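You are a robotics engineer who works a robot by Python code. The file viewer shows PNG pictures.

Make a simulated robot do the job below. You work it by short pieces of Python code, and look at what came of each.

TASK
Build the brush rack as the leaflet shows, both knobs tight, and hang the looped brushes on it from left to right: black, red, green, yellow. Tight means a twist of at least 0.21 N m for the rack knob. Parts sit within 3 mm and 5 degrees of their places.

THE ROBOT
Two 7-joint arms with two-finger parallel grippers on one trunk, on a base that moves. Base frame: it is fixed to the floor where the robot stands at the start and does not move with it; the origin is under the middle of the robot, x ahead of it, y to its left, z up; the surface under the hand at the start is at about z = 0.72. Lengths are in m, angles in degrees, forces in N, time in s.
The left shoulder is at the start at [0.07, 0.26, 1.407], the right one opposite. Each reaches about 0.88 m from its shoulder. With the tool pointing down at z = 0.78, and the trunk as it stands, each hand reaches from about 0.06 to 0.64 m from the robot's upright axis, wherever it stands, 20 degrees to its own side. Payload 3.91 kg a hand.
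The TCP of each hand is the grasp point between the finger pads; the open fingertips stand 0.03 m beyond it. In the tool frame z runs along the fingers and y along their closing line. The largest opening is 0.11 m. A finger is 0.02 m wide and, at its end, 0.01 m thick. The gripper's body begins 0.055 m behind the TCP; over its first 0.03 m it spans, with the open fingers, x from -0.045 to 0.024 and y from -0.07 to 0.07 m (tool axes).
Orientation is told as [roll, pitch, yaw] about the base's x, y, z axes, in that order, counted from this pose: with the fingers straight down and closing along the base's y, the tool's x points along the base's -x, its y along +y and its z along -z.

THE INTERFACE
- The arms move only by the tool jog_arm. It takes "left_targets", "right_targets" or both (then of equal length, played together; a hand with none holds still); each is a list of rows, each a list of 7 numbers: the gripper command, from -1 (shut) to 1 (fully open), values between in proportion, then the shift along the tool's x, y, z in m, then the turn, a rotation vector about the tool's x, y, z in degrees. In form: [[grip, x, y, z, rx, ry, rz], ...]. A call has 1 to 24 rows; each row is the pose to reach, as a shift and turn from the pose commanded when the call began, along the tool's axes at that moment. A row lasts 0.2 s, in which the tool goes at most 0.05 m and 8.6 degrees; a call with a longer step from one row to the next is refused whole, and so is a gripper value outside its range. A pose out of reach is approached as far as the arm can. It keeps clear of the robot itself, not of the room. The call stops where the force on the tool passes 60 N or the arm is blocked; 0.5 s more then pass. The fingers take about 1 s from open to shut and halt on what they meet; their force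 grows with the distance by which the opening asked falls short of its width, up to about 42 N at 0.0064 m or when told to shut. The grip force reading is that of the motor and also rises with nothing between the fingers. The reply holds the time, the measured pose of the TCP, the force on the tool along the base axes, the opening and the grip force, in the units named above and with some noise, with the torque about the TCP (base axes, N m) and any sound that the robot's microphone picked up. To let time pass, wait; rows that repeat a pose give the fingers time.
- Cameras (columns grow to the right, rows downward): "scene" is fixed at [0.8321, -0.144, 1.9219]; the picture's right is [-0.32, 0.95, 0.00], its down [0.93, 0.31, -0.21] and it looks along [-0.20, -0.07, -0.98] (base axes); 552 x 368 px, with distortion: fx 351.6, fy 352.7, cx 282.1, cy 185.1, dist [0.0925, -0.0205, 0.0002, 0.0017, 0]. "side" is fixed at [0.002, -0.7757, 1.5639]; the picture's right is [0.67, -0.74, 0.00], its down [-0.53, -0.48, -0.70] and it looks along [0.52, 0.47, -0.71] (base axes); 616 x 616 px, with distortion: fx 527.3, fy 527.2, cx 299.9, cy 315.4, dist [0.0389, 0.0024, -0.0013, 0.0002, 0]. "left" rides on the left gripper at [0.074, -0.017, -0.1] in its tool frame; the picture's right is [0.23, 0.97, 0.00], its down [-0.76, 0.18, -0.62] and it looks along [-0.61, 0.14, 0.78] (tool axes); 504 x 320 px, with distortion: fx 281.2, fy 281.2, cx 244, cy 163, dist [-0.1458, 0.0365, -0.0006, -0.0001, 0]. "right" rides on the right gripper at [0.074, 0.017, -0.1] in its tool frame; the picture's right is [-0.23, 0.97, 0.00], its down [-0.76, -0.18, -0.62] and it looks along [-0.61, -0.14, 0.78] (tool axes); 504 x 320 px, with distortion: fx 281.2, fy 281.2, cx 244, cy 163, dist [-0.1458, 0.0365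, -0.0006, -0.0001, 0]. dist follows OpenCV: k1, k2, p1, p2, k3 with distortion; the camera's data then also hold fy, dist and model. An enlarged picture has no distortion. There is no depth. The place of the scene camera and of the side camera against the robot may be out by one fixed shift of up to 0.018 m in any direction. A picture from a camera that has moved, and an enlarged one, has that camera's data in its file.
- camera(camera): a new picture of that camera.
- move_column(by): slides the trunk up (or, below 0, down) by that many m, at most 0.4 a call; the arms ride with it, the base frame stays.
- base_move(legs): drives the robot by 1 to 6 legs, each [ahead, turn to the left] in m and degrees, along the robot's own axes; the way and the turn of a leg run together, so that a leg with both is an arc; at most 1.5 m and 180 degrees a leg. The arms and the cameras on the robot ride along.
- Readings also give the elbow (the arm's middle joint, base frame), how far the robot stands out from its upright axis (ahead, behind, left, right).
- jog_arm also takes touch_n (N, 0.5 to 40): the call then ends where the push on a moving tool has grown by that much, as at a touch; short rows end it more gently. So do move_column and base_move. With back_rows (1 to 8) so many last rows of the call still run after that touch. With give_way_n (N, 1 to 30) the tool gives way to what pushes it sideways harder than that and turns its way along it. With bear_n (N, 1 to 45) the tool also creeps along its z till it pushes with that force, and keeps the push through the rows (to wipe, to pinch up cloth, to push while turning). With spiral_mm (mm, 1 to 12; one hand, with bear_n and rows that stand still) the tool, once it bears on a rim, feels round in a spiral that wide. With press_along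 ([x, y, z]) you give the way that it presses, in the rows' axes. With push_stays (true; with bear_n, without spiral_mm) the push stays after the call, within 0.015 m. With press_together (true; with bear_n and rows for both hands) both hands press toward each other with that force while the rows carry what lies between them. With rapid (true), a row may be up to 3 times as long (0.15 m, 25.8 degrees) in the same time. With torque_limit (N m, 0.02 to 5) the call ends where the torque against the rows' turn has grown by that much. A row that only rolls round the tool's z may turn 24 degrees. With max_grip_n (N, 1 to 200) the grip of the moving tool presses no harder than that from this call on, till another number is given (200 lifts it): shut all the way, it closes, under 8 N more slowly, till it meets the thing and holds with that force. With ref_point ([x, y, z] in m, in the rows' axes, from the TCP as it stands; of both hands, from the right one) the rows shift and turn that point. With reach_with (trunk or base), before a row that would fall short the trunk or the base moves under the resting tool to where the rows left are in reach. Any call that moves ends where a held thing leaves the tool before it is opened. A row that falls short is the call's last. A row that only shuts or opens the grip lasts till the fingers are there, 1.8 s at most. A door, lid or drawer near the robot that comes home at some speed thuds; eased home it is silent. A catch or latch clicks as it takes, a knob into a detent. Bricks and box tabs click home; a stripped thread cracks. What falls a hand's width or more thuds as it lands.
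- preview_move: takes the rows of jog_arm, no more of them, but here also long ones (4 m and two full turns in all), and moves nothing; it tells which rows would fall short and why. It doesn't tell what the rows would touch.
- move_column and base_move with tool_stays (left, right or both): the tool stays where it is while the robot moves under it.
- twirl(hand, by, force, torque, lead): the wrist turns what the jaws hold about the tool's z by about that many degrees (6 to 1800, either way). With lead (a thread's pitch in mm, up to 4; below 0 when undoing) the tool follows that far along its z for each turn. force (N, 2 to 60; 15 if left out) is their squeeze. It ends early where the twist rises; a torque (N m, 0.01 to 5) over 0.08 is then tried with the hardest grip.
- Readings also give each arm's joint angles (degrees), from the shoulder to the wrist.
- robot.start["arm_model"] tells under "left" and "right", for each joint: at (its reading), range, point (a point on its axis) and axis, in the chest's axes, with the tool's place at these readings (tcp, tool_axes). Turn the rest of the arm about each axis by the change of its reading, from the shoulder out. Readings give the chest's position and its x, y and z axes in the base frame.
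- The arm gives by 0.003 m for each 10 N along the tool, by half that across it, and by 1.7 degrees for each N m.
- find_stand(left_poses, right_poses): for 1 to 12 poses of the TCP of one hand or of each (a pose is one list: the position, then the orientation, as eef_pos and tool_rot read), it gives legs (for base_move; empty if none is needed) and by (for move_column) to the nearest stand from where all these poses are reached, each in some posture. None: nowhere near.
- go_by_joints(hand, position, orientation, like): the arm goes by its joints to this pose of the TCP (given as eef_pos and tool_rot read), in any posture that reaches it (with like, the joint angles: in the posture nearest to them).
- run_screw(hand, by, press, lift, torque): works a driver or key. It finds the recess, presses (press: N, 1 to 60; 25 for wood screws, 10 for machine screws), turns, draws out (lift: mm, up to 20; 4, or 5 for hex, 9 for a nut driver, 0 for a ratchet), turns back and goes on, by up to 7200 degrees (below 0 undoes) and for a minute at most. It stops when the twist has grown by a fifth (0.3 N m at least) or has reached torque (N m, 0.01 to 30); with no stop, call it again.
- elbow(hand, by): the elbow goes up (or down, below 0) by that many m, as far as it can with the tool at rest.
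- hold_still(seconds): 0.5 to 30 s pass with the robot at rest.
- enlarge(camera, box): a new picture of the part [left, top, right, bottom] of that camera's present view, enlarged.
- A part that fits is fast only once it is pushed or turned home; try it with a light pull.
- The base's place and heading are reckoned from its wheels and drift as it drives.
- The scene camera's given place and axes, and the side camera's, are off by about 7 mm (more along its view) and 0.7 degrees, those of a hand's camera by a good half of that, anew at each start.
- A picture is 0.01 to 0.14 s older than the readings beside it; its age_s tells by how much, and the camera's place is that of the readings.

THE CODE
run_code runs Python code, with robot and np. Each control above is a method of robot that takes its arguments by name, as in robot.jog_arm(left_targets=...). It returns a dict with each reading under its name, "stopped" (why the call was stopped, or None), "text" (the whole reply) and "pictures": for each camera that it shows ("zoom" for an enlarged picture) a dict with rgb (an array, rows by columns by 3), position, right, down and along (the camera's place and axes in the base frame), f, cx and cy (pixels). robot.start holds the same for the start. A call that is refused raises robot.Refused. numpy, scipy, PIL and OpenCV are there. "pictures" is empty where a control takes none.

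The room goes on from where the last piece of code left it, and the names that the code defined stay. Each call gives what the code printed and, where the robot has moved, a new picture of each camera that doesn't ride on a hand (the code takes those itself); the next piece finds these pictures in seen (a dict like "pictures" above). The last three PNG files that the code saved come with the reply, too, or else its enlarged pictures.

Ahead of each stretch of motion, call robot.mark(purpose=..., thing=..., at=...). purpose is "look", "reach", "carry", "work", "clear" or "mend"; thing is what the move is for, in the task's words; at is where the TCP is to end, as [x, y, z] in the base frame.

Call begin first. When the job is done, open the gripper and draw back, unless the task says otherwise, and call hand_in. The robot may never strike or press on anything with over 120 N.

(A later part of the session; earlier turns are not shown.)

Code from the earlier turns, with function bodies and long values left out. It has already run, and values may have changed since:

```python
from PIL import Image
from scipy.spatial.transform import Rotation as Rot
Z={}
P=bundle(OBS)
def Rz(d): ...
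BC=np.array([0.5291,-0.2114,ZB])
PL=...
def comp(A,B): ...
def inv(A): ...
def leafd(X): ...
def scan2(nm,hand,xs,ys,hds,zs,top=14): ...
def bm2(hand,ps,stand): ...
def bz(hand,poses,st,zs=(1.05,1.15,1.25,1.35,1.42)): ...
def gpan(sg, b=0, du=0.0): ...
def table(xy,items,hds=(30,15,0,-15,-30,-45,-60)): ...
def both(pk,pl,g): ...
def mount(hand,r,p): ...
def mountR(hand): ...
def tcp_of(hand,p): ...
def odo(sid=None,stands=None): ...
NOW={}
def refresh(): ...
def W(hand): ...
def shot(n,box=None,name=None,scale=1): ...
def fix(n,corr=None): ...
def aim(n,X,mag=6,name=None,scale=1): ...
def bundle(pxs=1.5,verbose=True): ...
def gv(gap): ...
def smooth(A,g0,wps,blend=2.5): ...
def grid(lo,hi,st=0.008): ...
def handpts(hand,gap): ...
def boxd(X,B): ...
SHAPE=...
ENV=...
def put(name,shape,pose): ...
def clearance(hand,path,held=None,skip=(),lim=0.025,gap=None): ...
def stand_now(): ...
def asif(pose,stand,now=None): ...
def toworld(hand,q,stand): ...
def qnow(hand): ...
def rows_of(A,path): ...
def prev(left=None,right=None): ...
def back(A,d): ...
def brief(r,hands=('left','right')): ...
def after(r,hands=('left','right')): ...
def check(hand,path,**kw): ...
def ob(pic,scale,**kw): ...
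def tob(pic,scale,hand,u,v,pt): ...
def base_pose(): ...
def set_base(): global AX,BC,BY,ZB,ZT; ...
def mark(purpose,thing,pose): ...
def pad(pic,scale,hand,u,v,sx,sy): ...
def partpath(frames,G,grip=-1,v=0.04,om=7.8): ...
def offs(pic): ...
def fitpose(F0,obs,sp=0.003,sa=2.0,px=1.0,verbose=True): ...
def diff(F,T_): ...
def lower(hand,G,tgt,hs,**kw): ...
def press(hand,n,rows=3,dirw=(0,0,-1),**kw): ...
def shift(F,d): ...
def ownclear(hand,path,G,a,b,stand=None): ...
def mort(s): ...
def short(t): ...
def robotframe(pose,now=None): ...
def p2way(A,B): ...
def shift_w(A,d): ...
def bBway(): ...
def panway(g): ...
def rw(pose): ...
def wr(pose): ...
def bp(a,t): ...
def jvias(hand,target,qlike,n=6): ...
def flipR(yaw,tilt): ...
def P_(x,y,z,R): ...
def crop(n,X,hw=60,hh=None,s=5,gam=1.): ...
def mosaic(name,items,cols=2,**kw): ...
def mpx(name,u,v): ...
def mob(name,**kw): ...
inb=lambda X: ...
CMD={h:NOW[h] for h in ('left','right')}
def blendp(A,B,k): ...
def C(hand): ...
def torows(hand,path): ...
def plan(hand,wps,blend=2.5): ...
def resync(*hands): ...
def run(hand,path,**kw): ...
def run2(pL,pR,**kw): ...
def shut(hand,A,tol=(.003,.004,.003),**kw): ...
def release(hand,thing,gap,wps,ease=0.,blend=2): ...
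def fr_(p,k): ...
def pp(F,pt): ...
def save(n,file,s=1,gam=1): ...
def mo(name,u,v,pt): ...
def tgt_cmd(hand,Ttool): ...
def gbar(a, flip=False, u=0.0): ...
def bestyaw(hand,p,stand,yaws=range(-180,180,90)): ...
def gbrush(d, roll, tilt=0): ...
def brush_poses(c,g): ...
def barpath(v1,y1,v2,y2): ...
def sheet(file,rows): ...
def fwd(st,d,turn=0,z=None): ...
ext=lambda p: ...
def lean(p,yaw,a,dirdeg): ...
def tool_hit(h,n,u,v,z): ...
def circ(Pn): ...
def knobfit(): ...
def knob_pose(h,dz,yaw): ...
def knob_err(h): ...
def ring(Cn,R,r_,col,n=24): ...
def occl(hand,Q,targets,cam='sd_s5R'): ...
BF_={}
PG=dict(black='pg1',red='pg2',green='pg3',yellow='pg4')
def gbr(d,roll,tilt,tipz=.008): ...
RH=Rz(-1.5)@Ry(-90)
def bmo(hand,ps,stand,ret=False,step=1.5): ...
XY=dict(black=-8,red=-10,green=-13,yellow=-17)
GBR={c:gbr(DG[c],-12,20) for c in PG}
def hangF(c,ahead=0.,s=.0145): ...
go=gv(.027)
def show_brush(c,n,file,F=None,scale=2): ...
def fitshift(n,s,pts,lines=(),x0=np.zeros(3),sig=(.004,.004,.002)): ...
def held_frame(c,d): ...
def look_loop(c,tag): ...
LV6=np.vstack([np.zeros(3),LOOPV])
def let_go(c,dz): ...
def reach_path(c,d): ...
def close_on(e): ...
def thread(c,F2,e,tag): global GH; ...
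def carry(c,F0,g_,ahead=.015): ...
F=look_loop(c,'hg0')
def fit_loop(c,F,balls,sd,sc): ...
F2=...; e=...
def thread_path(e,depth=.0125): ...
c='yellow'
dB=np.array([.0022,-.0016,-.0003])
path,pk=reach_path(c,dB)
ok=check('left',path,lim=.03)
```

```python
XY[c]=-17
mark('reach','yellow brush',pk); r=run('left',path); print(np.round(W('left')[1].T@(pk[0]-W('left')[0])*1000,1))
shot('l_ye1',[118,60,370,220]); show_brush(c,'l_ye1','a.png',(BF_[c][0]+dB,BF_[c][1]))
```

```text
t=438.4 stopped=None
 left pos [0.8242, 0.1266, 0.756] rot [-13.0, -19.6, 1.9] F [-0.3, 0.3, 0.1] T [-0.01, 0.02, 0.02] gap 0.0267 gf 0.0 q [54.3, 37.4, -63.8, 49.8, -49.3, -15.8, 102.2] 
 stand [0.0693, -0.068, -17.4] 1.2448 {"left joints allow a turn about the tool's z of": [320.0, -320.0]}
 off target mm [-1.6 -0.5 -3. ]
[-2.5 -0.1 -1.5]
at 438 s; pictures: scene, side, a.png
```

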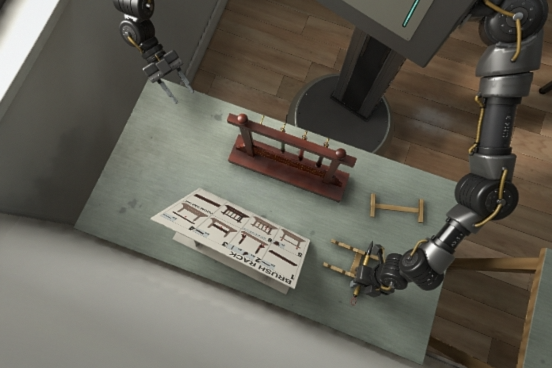

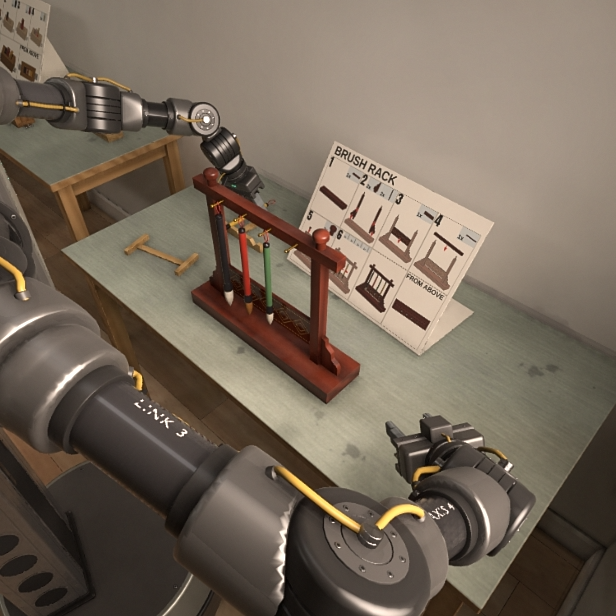

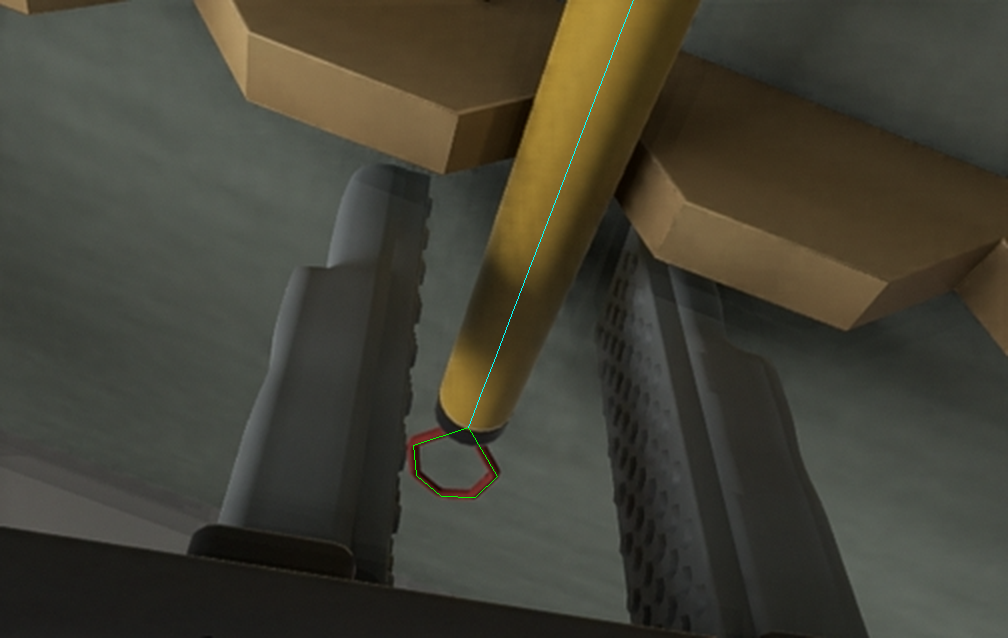

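```python
r=close_on([0,0,0]); assert .008<r['left_finger_gap']<.015
GH=held_frame(c,dB); print(np.round(GH[0],4),np.round(GBR[c][0],4))
F0=comp(C('left'),inv(GH)); cp=plan('left',carry(c,F0,GH),2.5)
assert check('left',cp,held=(c,GH),skip=(c,),gap=.013,lim=.035) and len(cp)<=24
mark('carry',c+' brush',comp(hangF(c,-.013,.0215),GH)); r=run('left',cp); F=look_loop(c,'hy0')
```

```text
t=440.1 stopped=None
 left pos [0.8244, 0.1268, 0.7565] rot [-13.0, -19.6, 1.9] F [0.3, -0.1, -0.5] T [0.02, -0.02, -0.01] gap 0.011 gf 17.8 q [54.4, 37.3, -63.8, 49.6, -49.5, -15.8, 102.1] 
 stand [0.0693, -0.068, -17.4] 1.2448 {'left_mean force': [-0.05, -0.09, 0.23], 'right_mean force': [-0.01, -0.05, 0.18], "left joints allow a turn about the tool's z of": [320.0, -320.0]}
 off target mm [-0.9 -0.1 -1.7]
[-0.0421  0.0039  0.0184] [-0.0405  0.0043  0.0202]
23 rows, max step 0.048 m 7.8 deg (rv 7.8)
 preview: every row is in reach
 clearance: finger-table 7.8mm@0; finger-brushes 9.7mm@0; held-table 14.6mm@0; held-brushes -3.9mm@0; held-bar 5.6mm@22; finger-green 27.4mm@19; held-green 32.4mm@19; finger-bar 34.2mm@22;
t=445.9 stopped=None
 left pos [0.4569, -0.292, 0.97] rot [-179.8, -70.3, 149.4] F [-0.7, -0.7, 0.8] T [0.02, -0.03, -0.02] gap 0.011 gf 17.4 q [9.7, -6.8, -76.7, 91.5, 63.5, 8.3, -5.8] 
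 stand [0.0693, -0.0681, -17.4] 1.245 {"left joints allow a turn about the tool's z of": [170.0, -10.0]}
 off target mm [ 1.2 -0.6  0.6]
at 446 s; pictures: scene, side, a.png
```

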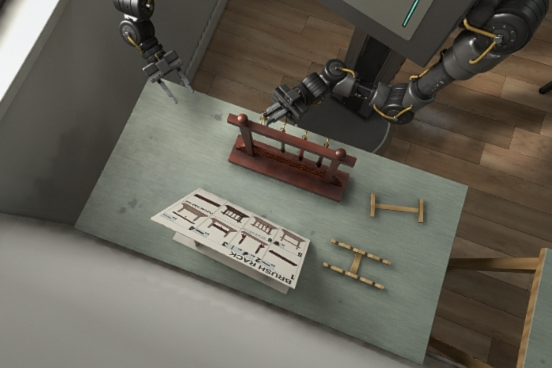

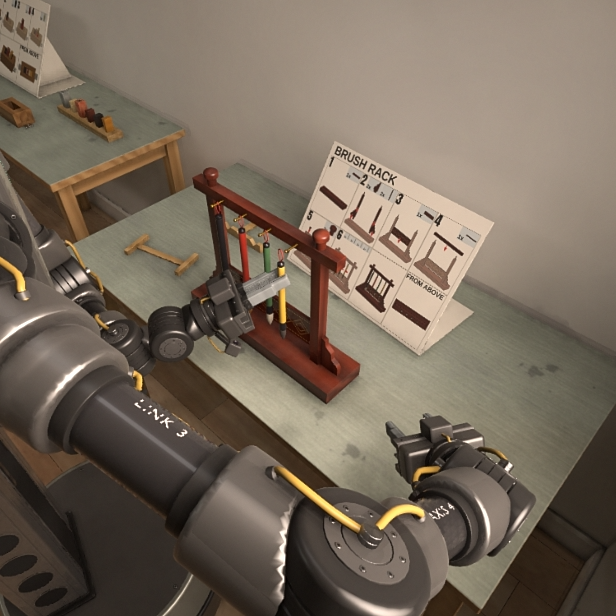

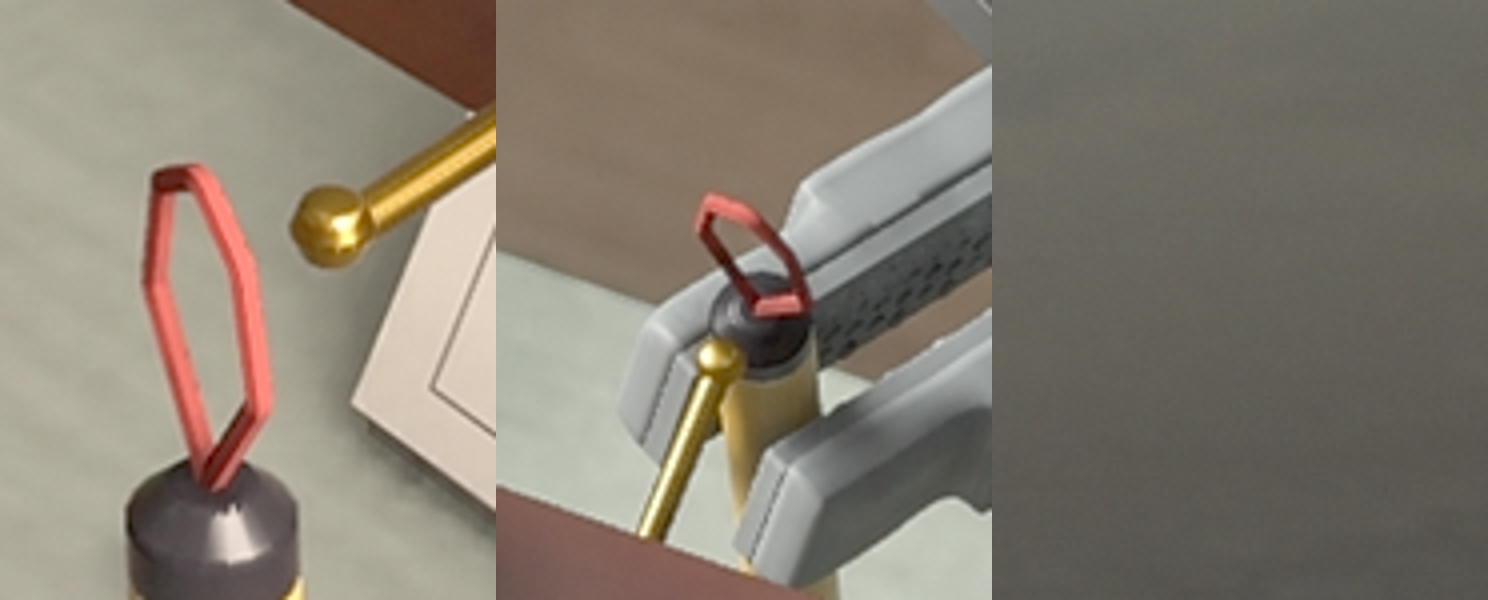

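```python
F2,e=fit_loop(c,F,[(331,226),(718,360)],[(214,485),(262,406),(244,267),(197,173),(163,182),(154,285)],[(759,305),(704,229),(714,201),(747,214),(789,257),(804,306)])
print(np.round((C('left')[0]-W('left')[0])*1000,1))
thread(c,F2,e,'hy1')
```

```text
offsets {'sd_hy0': [0.7, -1.4], 'sc_hy0': [-1.2, -0.4]} moved [ 0.44 -0.6  -0.19] [-1.65  0.9  -0.21] res [[-0.3, -1.0], [-0.4, -0.7], [-0.7, 0.7], [0.5, 0.8], [-0.3, 0.1], [-0.1, -0.2], [-1.1, -0.2], [-1.2, -0.6], [-0.9, 0.5], [0.5, 0.8], [0.1, 0.8], [0.3, -0.6]]
loop centre vs ball: up 0.8 left -0.7 toward robot 12.8 yaw [ -1.7   0.9 -17.1]
[-0.8  0.4 -0.4]
9 rows, max step 0.005 m 0.2 deg (rv 0.0)
 preview: every row is in reach
 clearance: finger-p1 16.7mm@6;
t=448.2 stopped=None
 left pos [0.4824, -0.2923, 0.9608] rot [-179.6, -70.1, 149.3] F [-0.9, -1.0, 2.1] T [0.05, -0.03, -0.02] gap 0.011 gf 17.9 q [12.0, -6.1, -75.1, 88.1, 62.7, 7.9, -1.5] 
 stand [0.0693, -0.0681, -17.4] 1.2456 {"left joints allow a turn about the tool's z of": [180.0, -30.0]}
 off target mm [ 0.2 -0.   0.8]
[ -8.3  -0.2 -12.6]
at 448 s; pictures: scene, side, a.png
```

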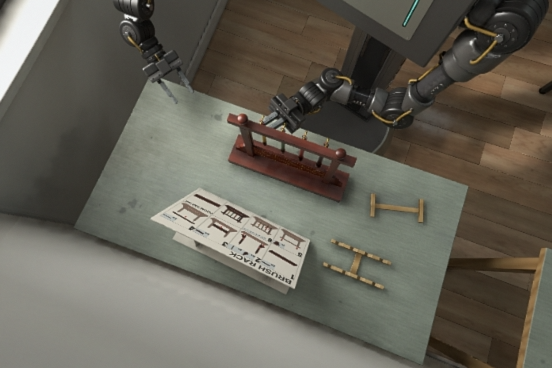

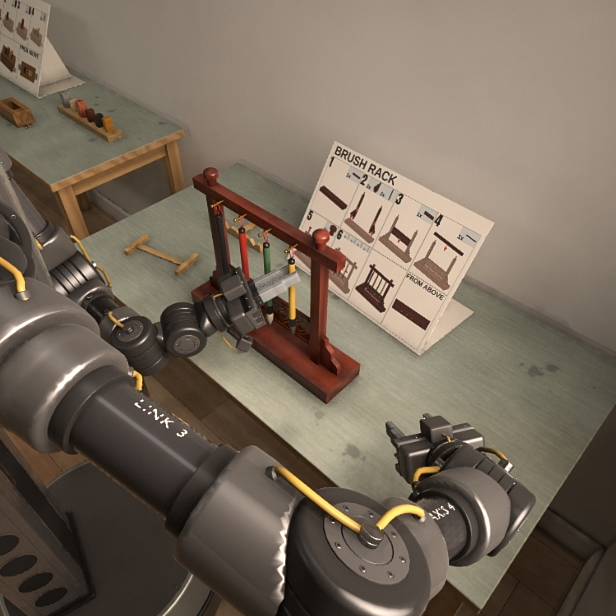

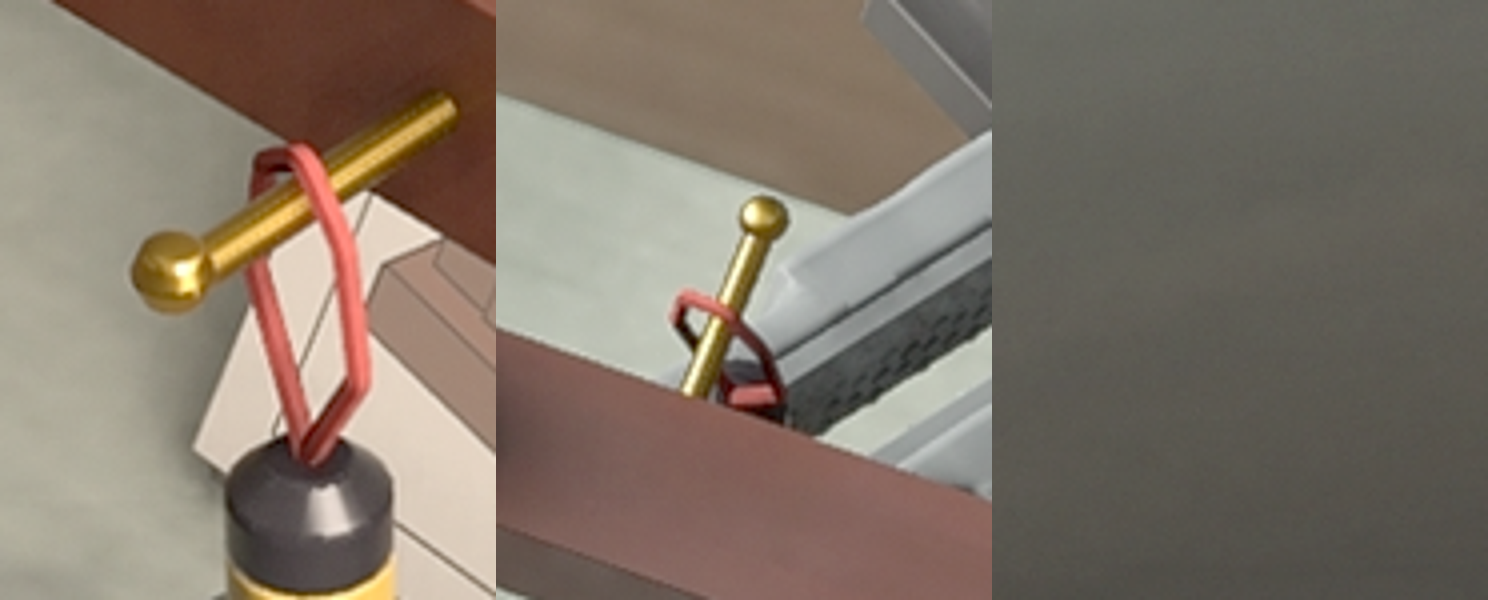

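```python
ENV[c]=[((hangF(c,-.013,.0225)[0],RH),lo,hi) for lo,hi in SHAPE[c]]
cc=C('left'); end=(np.array([.37,-.06,.92]),Rz(-10)@cc[1])
path=[(cc,go)]+smooth(cc,go,[(back(cc,.02),go,.015),(back(cc,.065),go,.03),(end,go,.045)],2)
path=[(p,go if i<4 else gv(.06)) for i,(p,_) in enumerate(path)]
assert check('left',path,lim=.025)
mark('clear','yellow brush',end); r=run('left',path)
aim('sd_fin',BC+[0,0,.15],2.6,'a.png',2); aim('sc_fin',BC+[0,0,.17],3,'b.png',2); shot('l_fin',None,'c.png',2)
```

```text
11 rows, max step 0.042 m 2.0 deg (rv 2.0)
 preview: every row is in reach
 clearance: finger-p1 16.0mm@0; finger-green 16.6mm@4; finger-yellow 5.3mm@1;
t=451.1 stopped=None
 left pos [0.3702, -0.059, 0.921] rot [179.8, -70.2, 139.8] F [0.3, -0.6, -0.3] T [0.01, -0.06, 0.02] gap 0.0599 gf 0.1 q [-3.5, 30.3, -89.3, 117.6, 67.5, 23.9, 1.3] 
 stand [0.0693, -0.0681, -17.4] 1.2452 {"left joints allow a turn about the tool's z of": [170.0, -170.0]}
 off target mm [0.2 1.  1. ]
at 451 s; pictures: scene, side, a.png, b.png, c.png
```

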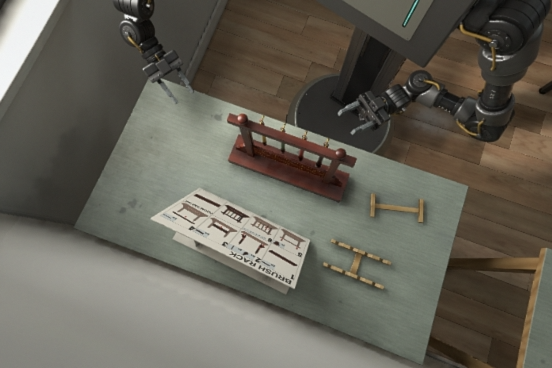

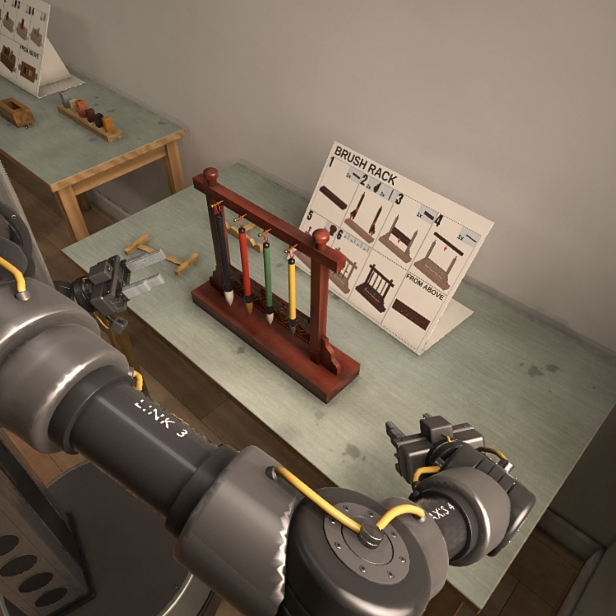

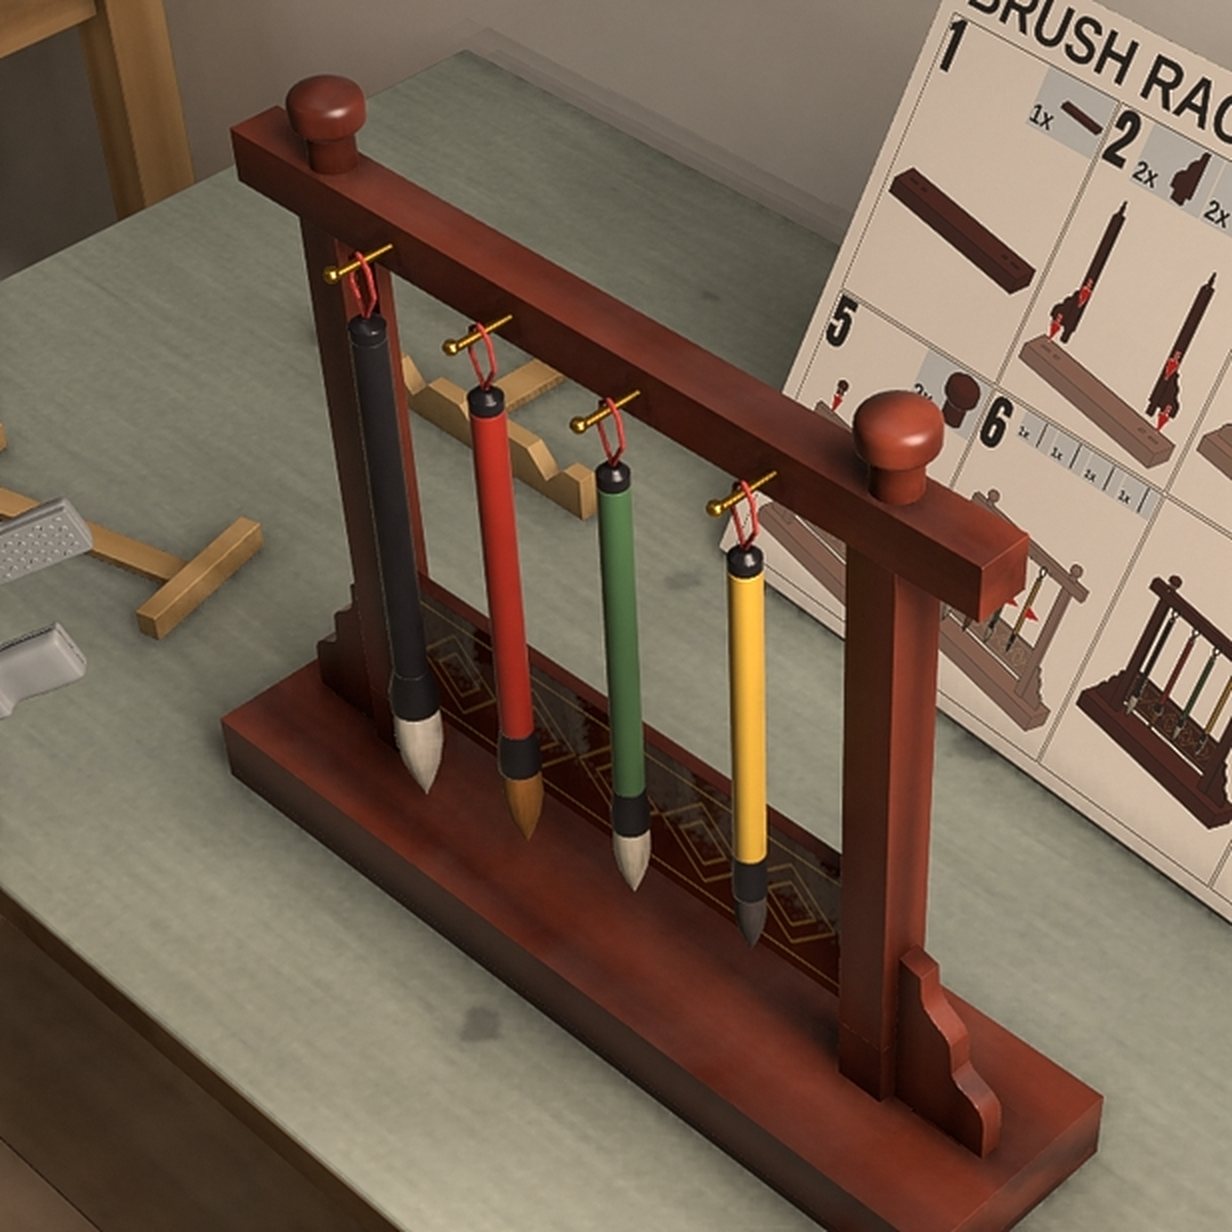

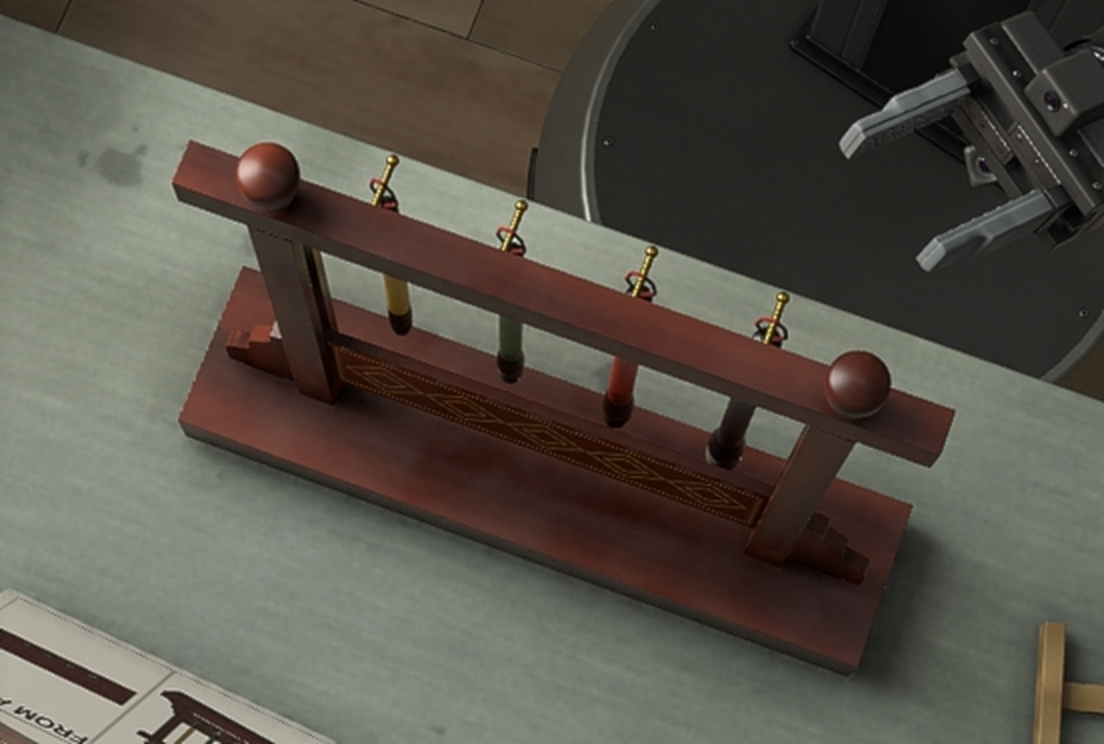

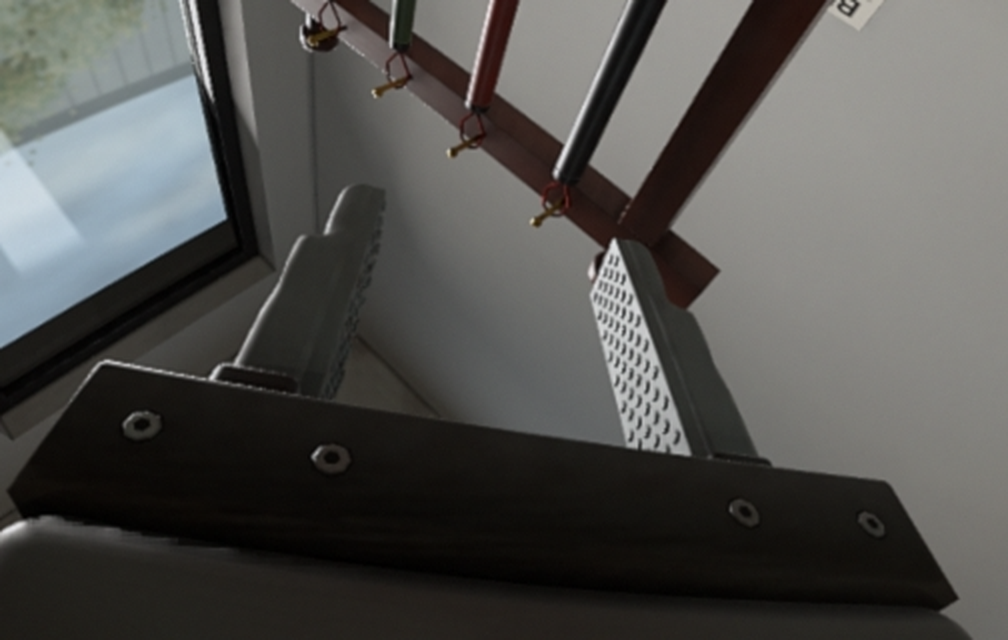

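```python
aim('sd_f1',pp(PL['Rp'],(0,0,.03)),6); aim('sd_f2',pp(PL['Lp'],(0,0,.03)),6); aim('sd_f3',P['tR_stud'],6); aim('sd_f4',P['tL_stud'],6)
sheet('a.png',[['sd_f4','sd_f3'],['sd_f2','sd_f1']])
shot('sc_end'); Image.fromarray(np.hstack([robot.start['pictures']['scene']['rgb'],Z['sc_end']['rgb']])).resize((1656,552),Image.LANCZOS).save('b.png')
shot('sd_leaf',[350,250,450,350],'c.png',1)
```

```text
at 451 s; pictures: a.png, b.png, c.png
```

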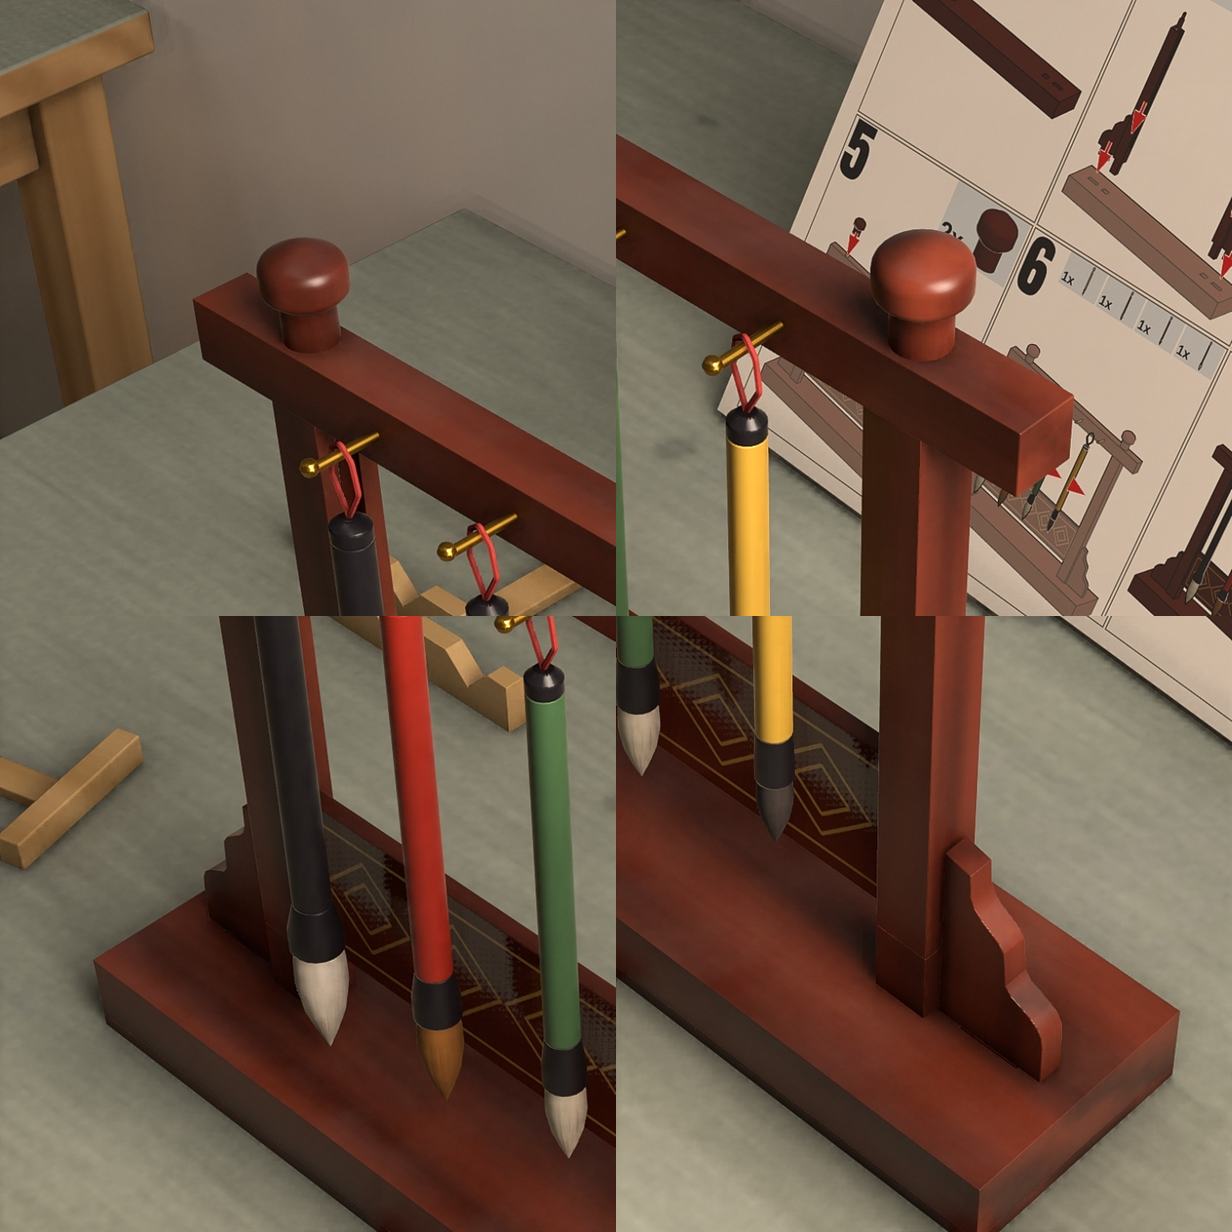

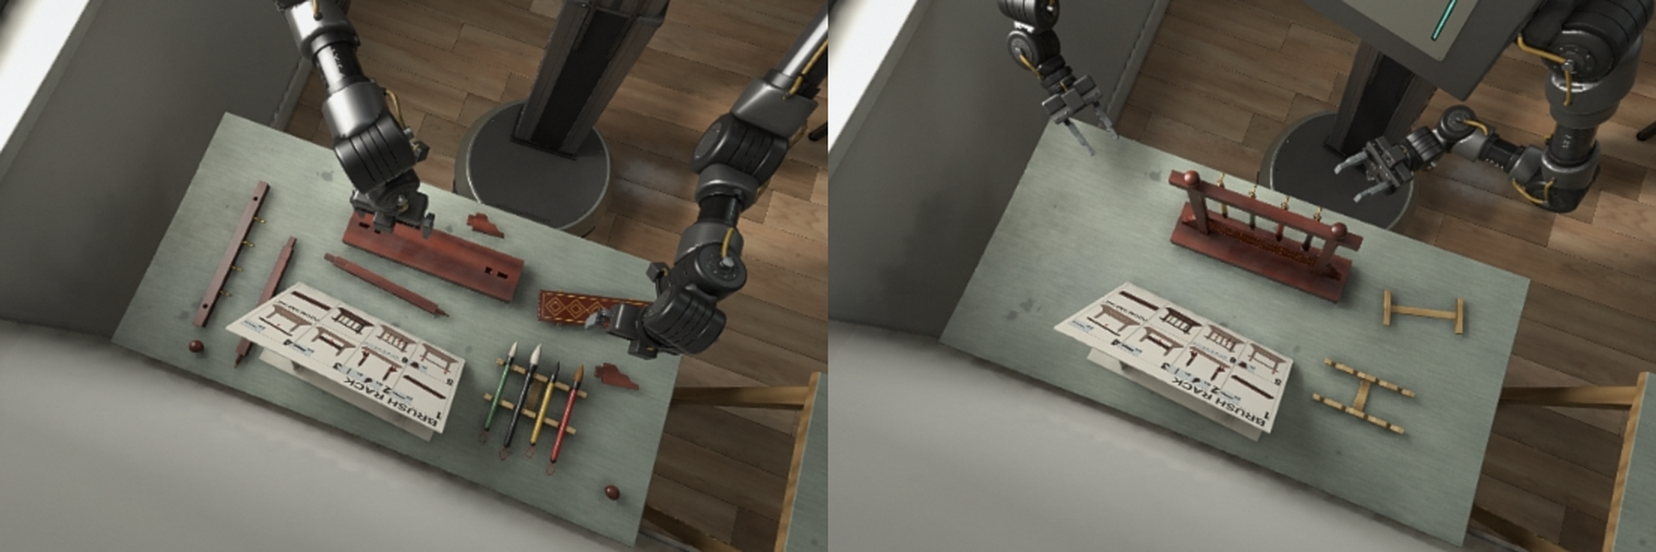

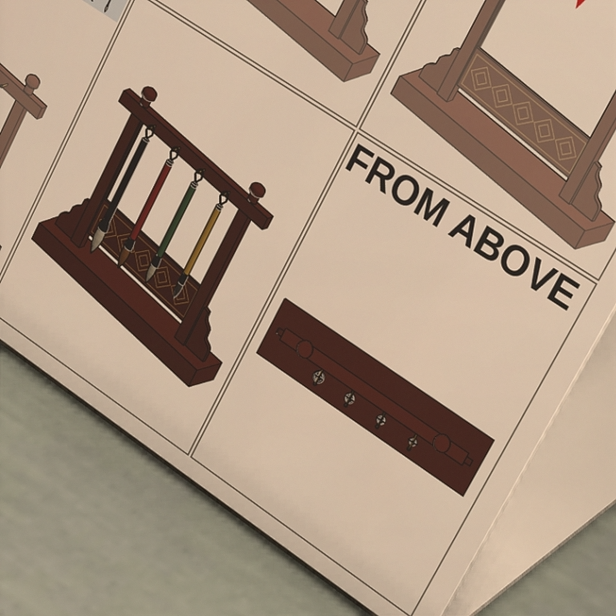

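Request:
hand_in()

```text
Handed in.
```

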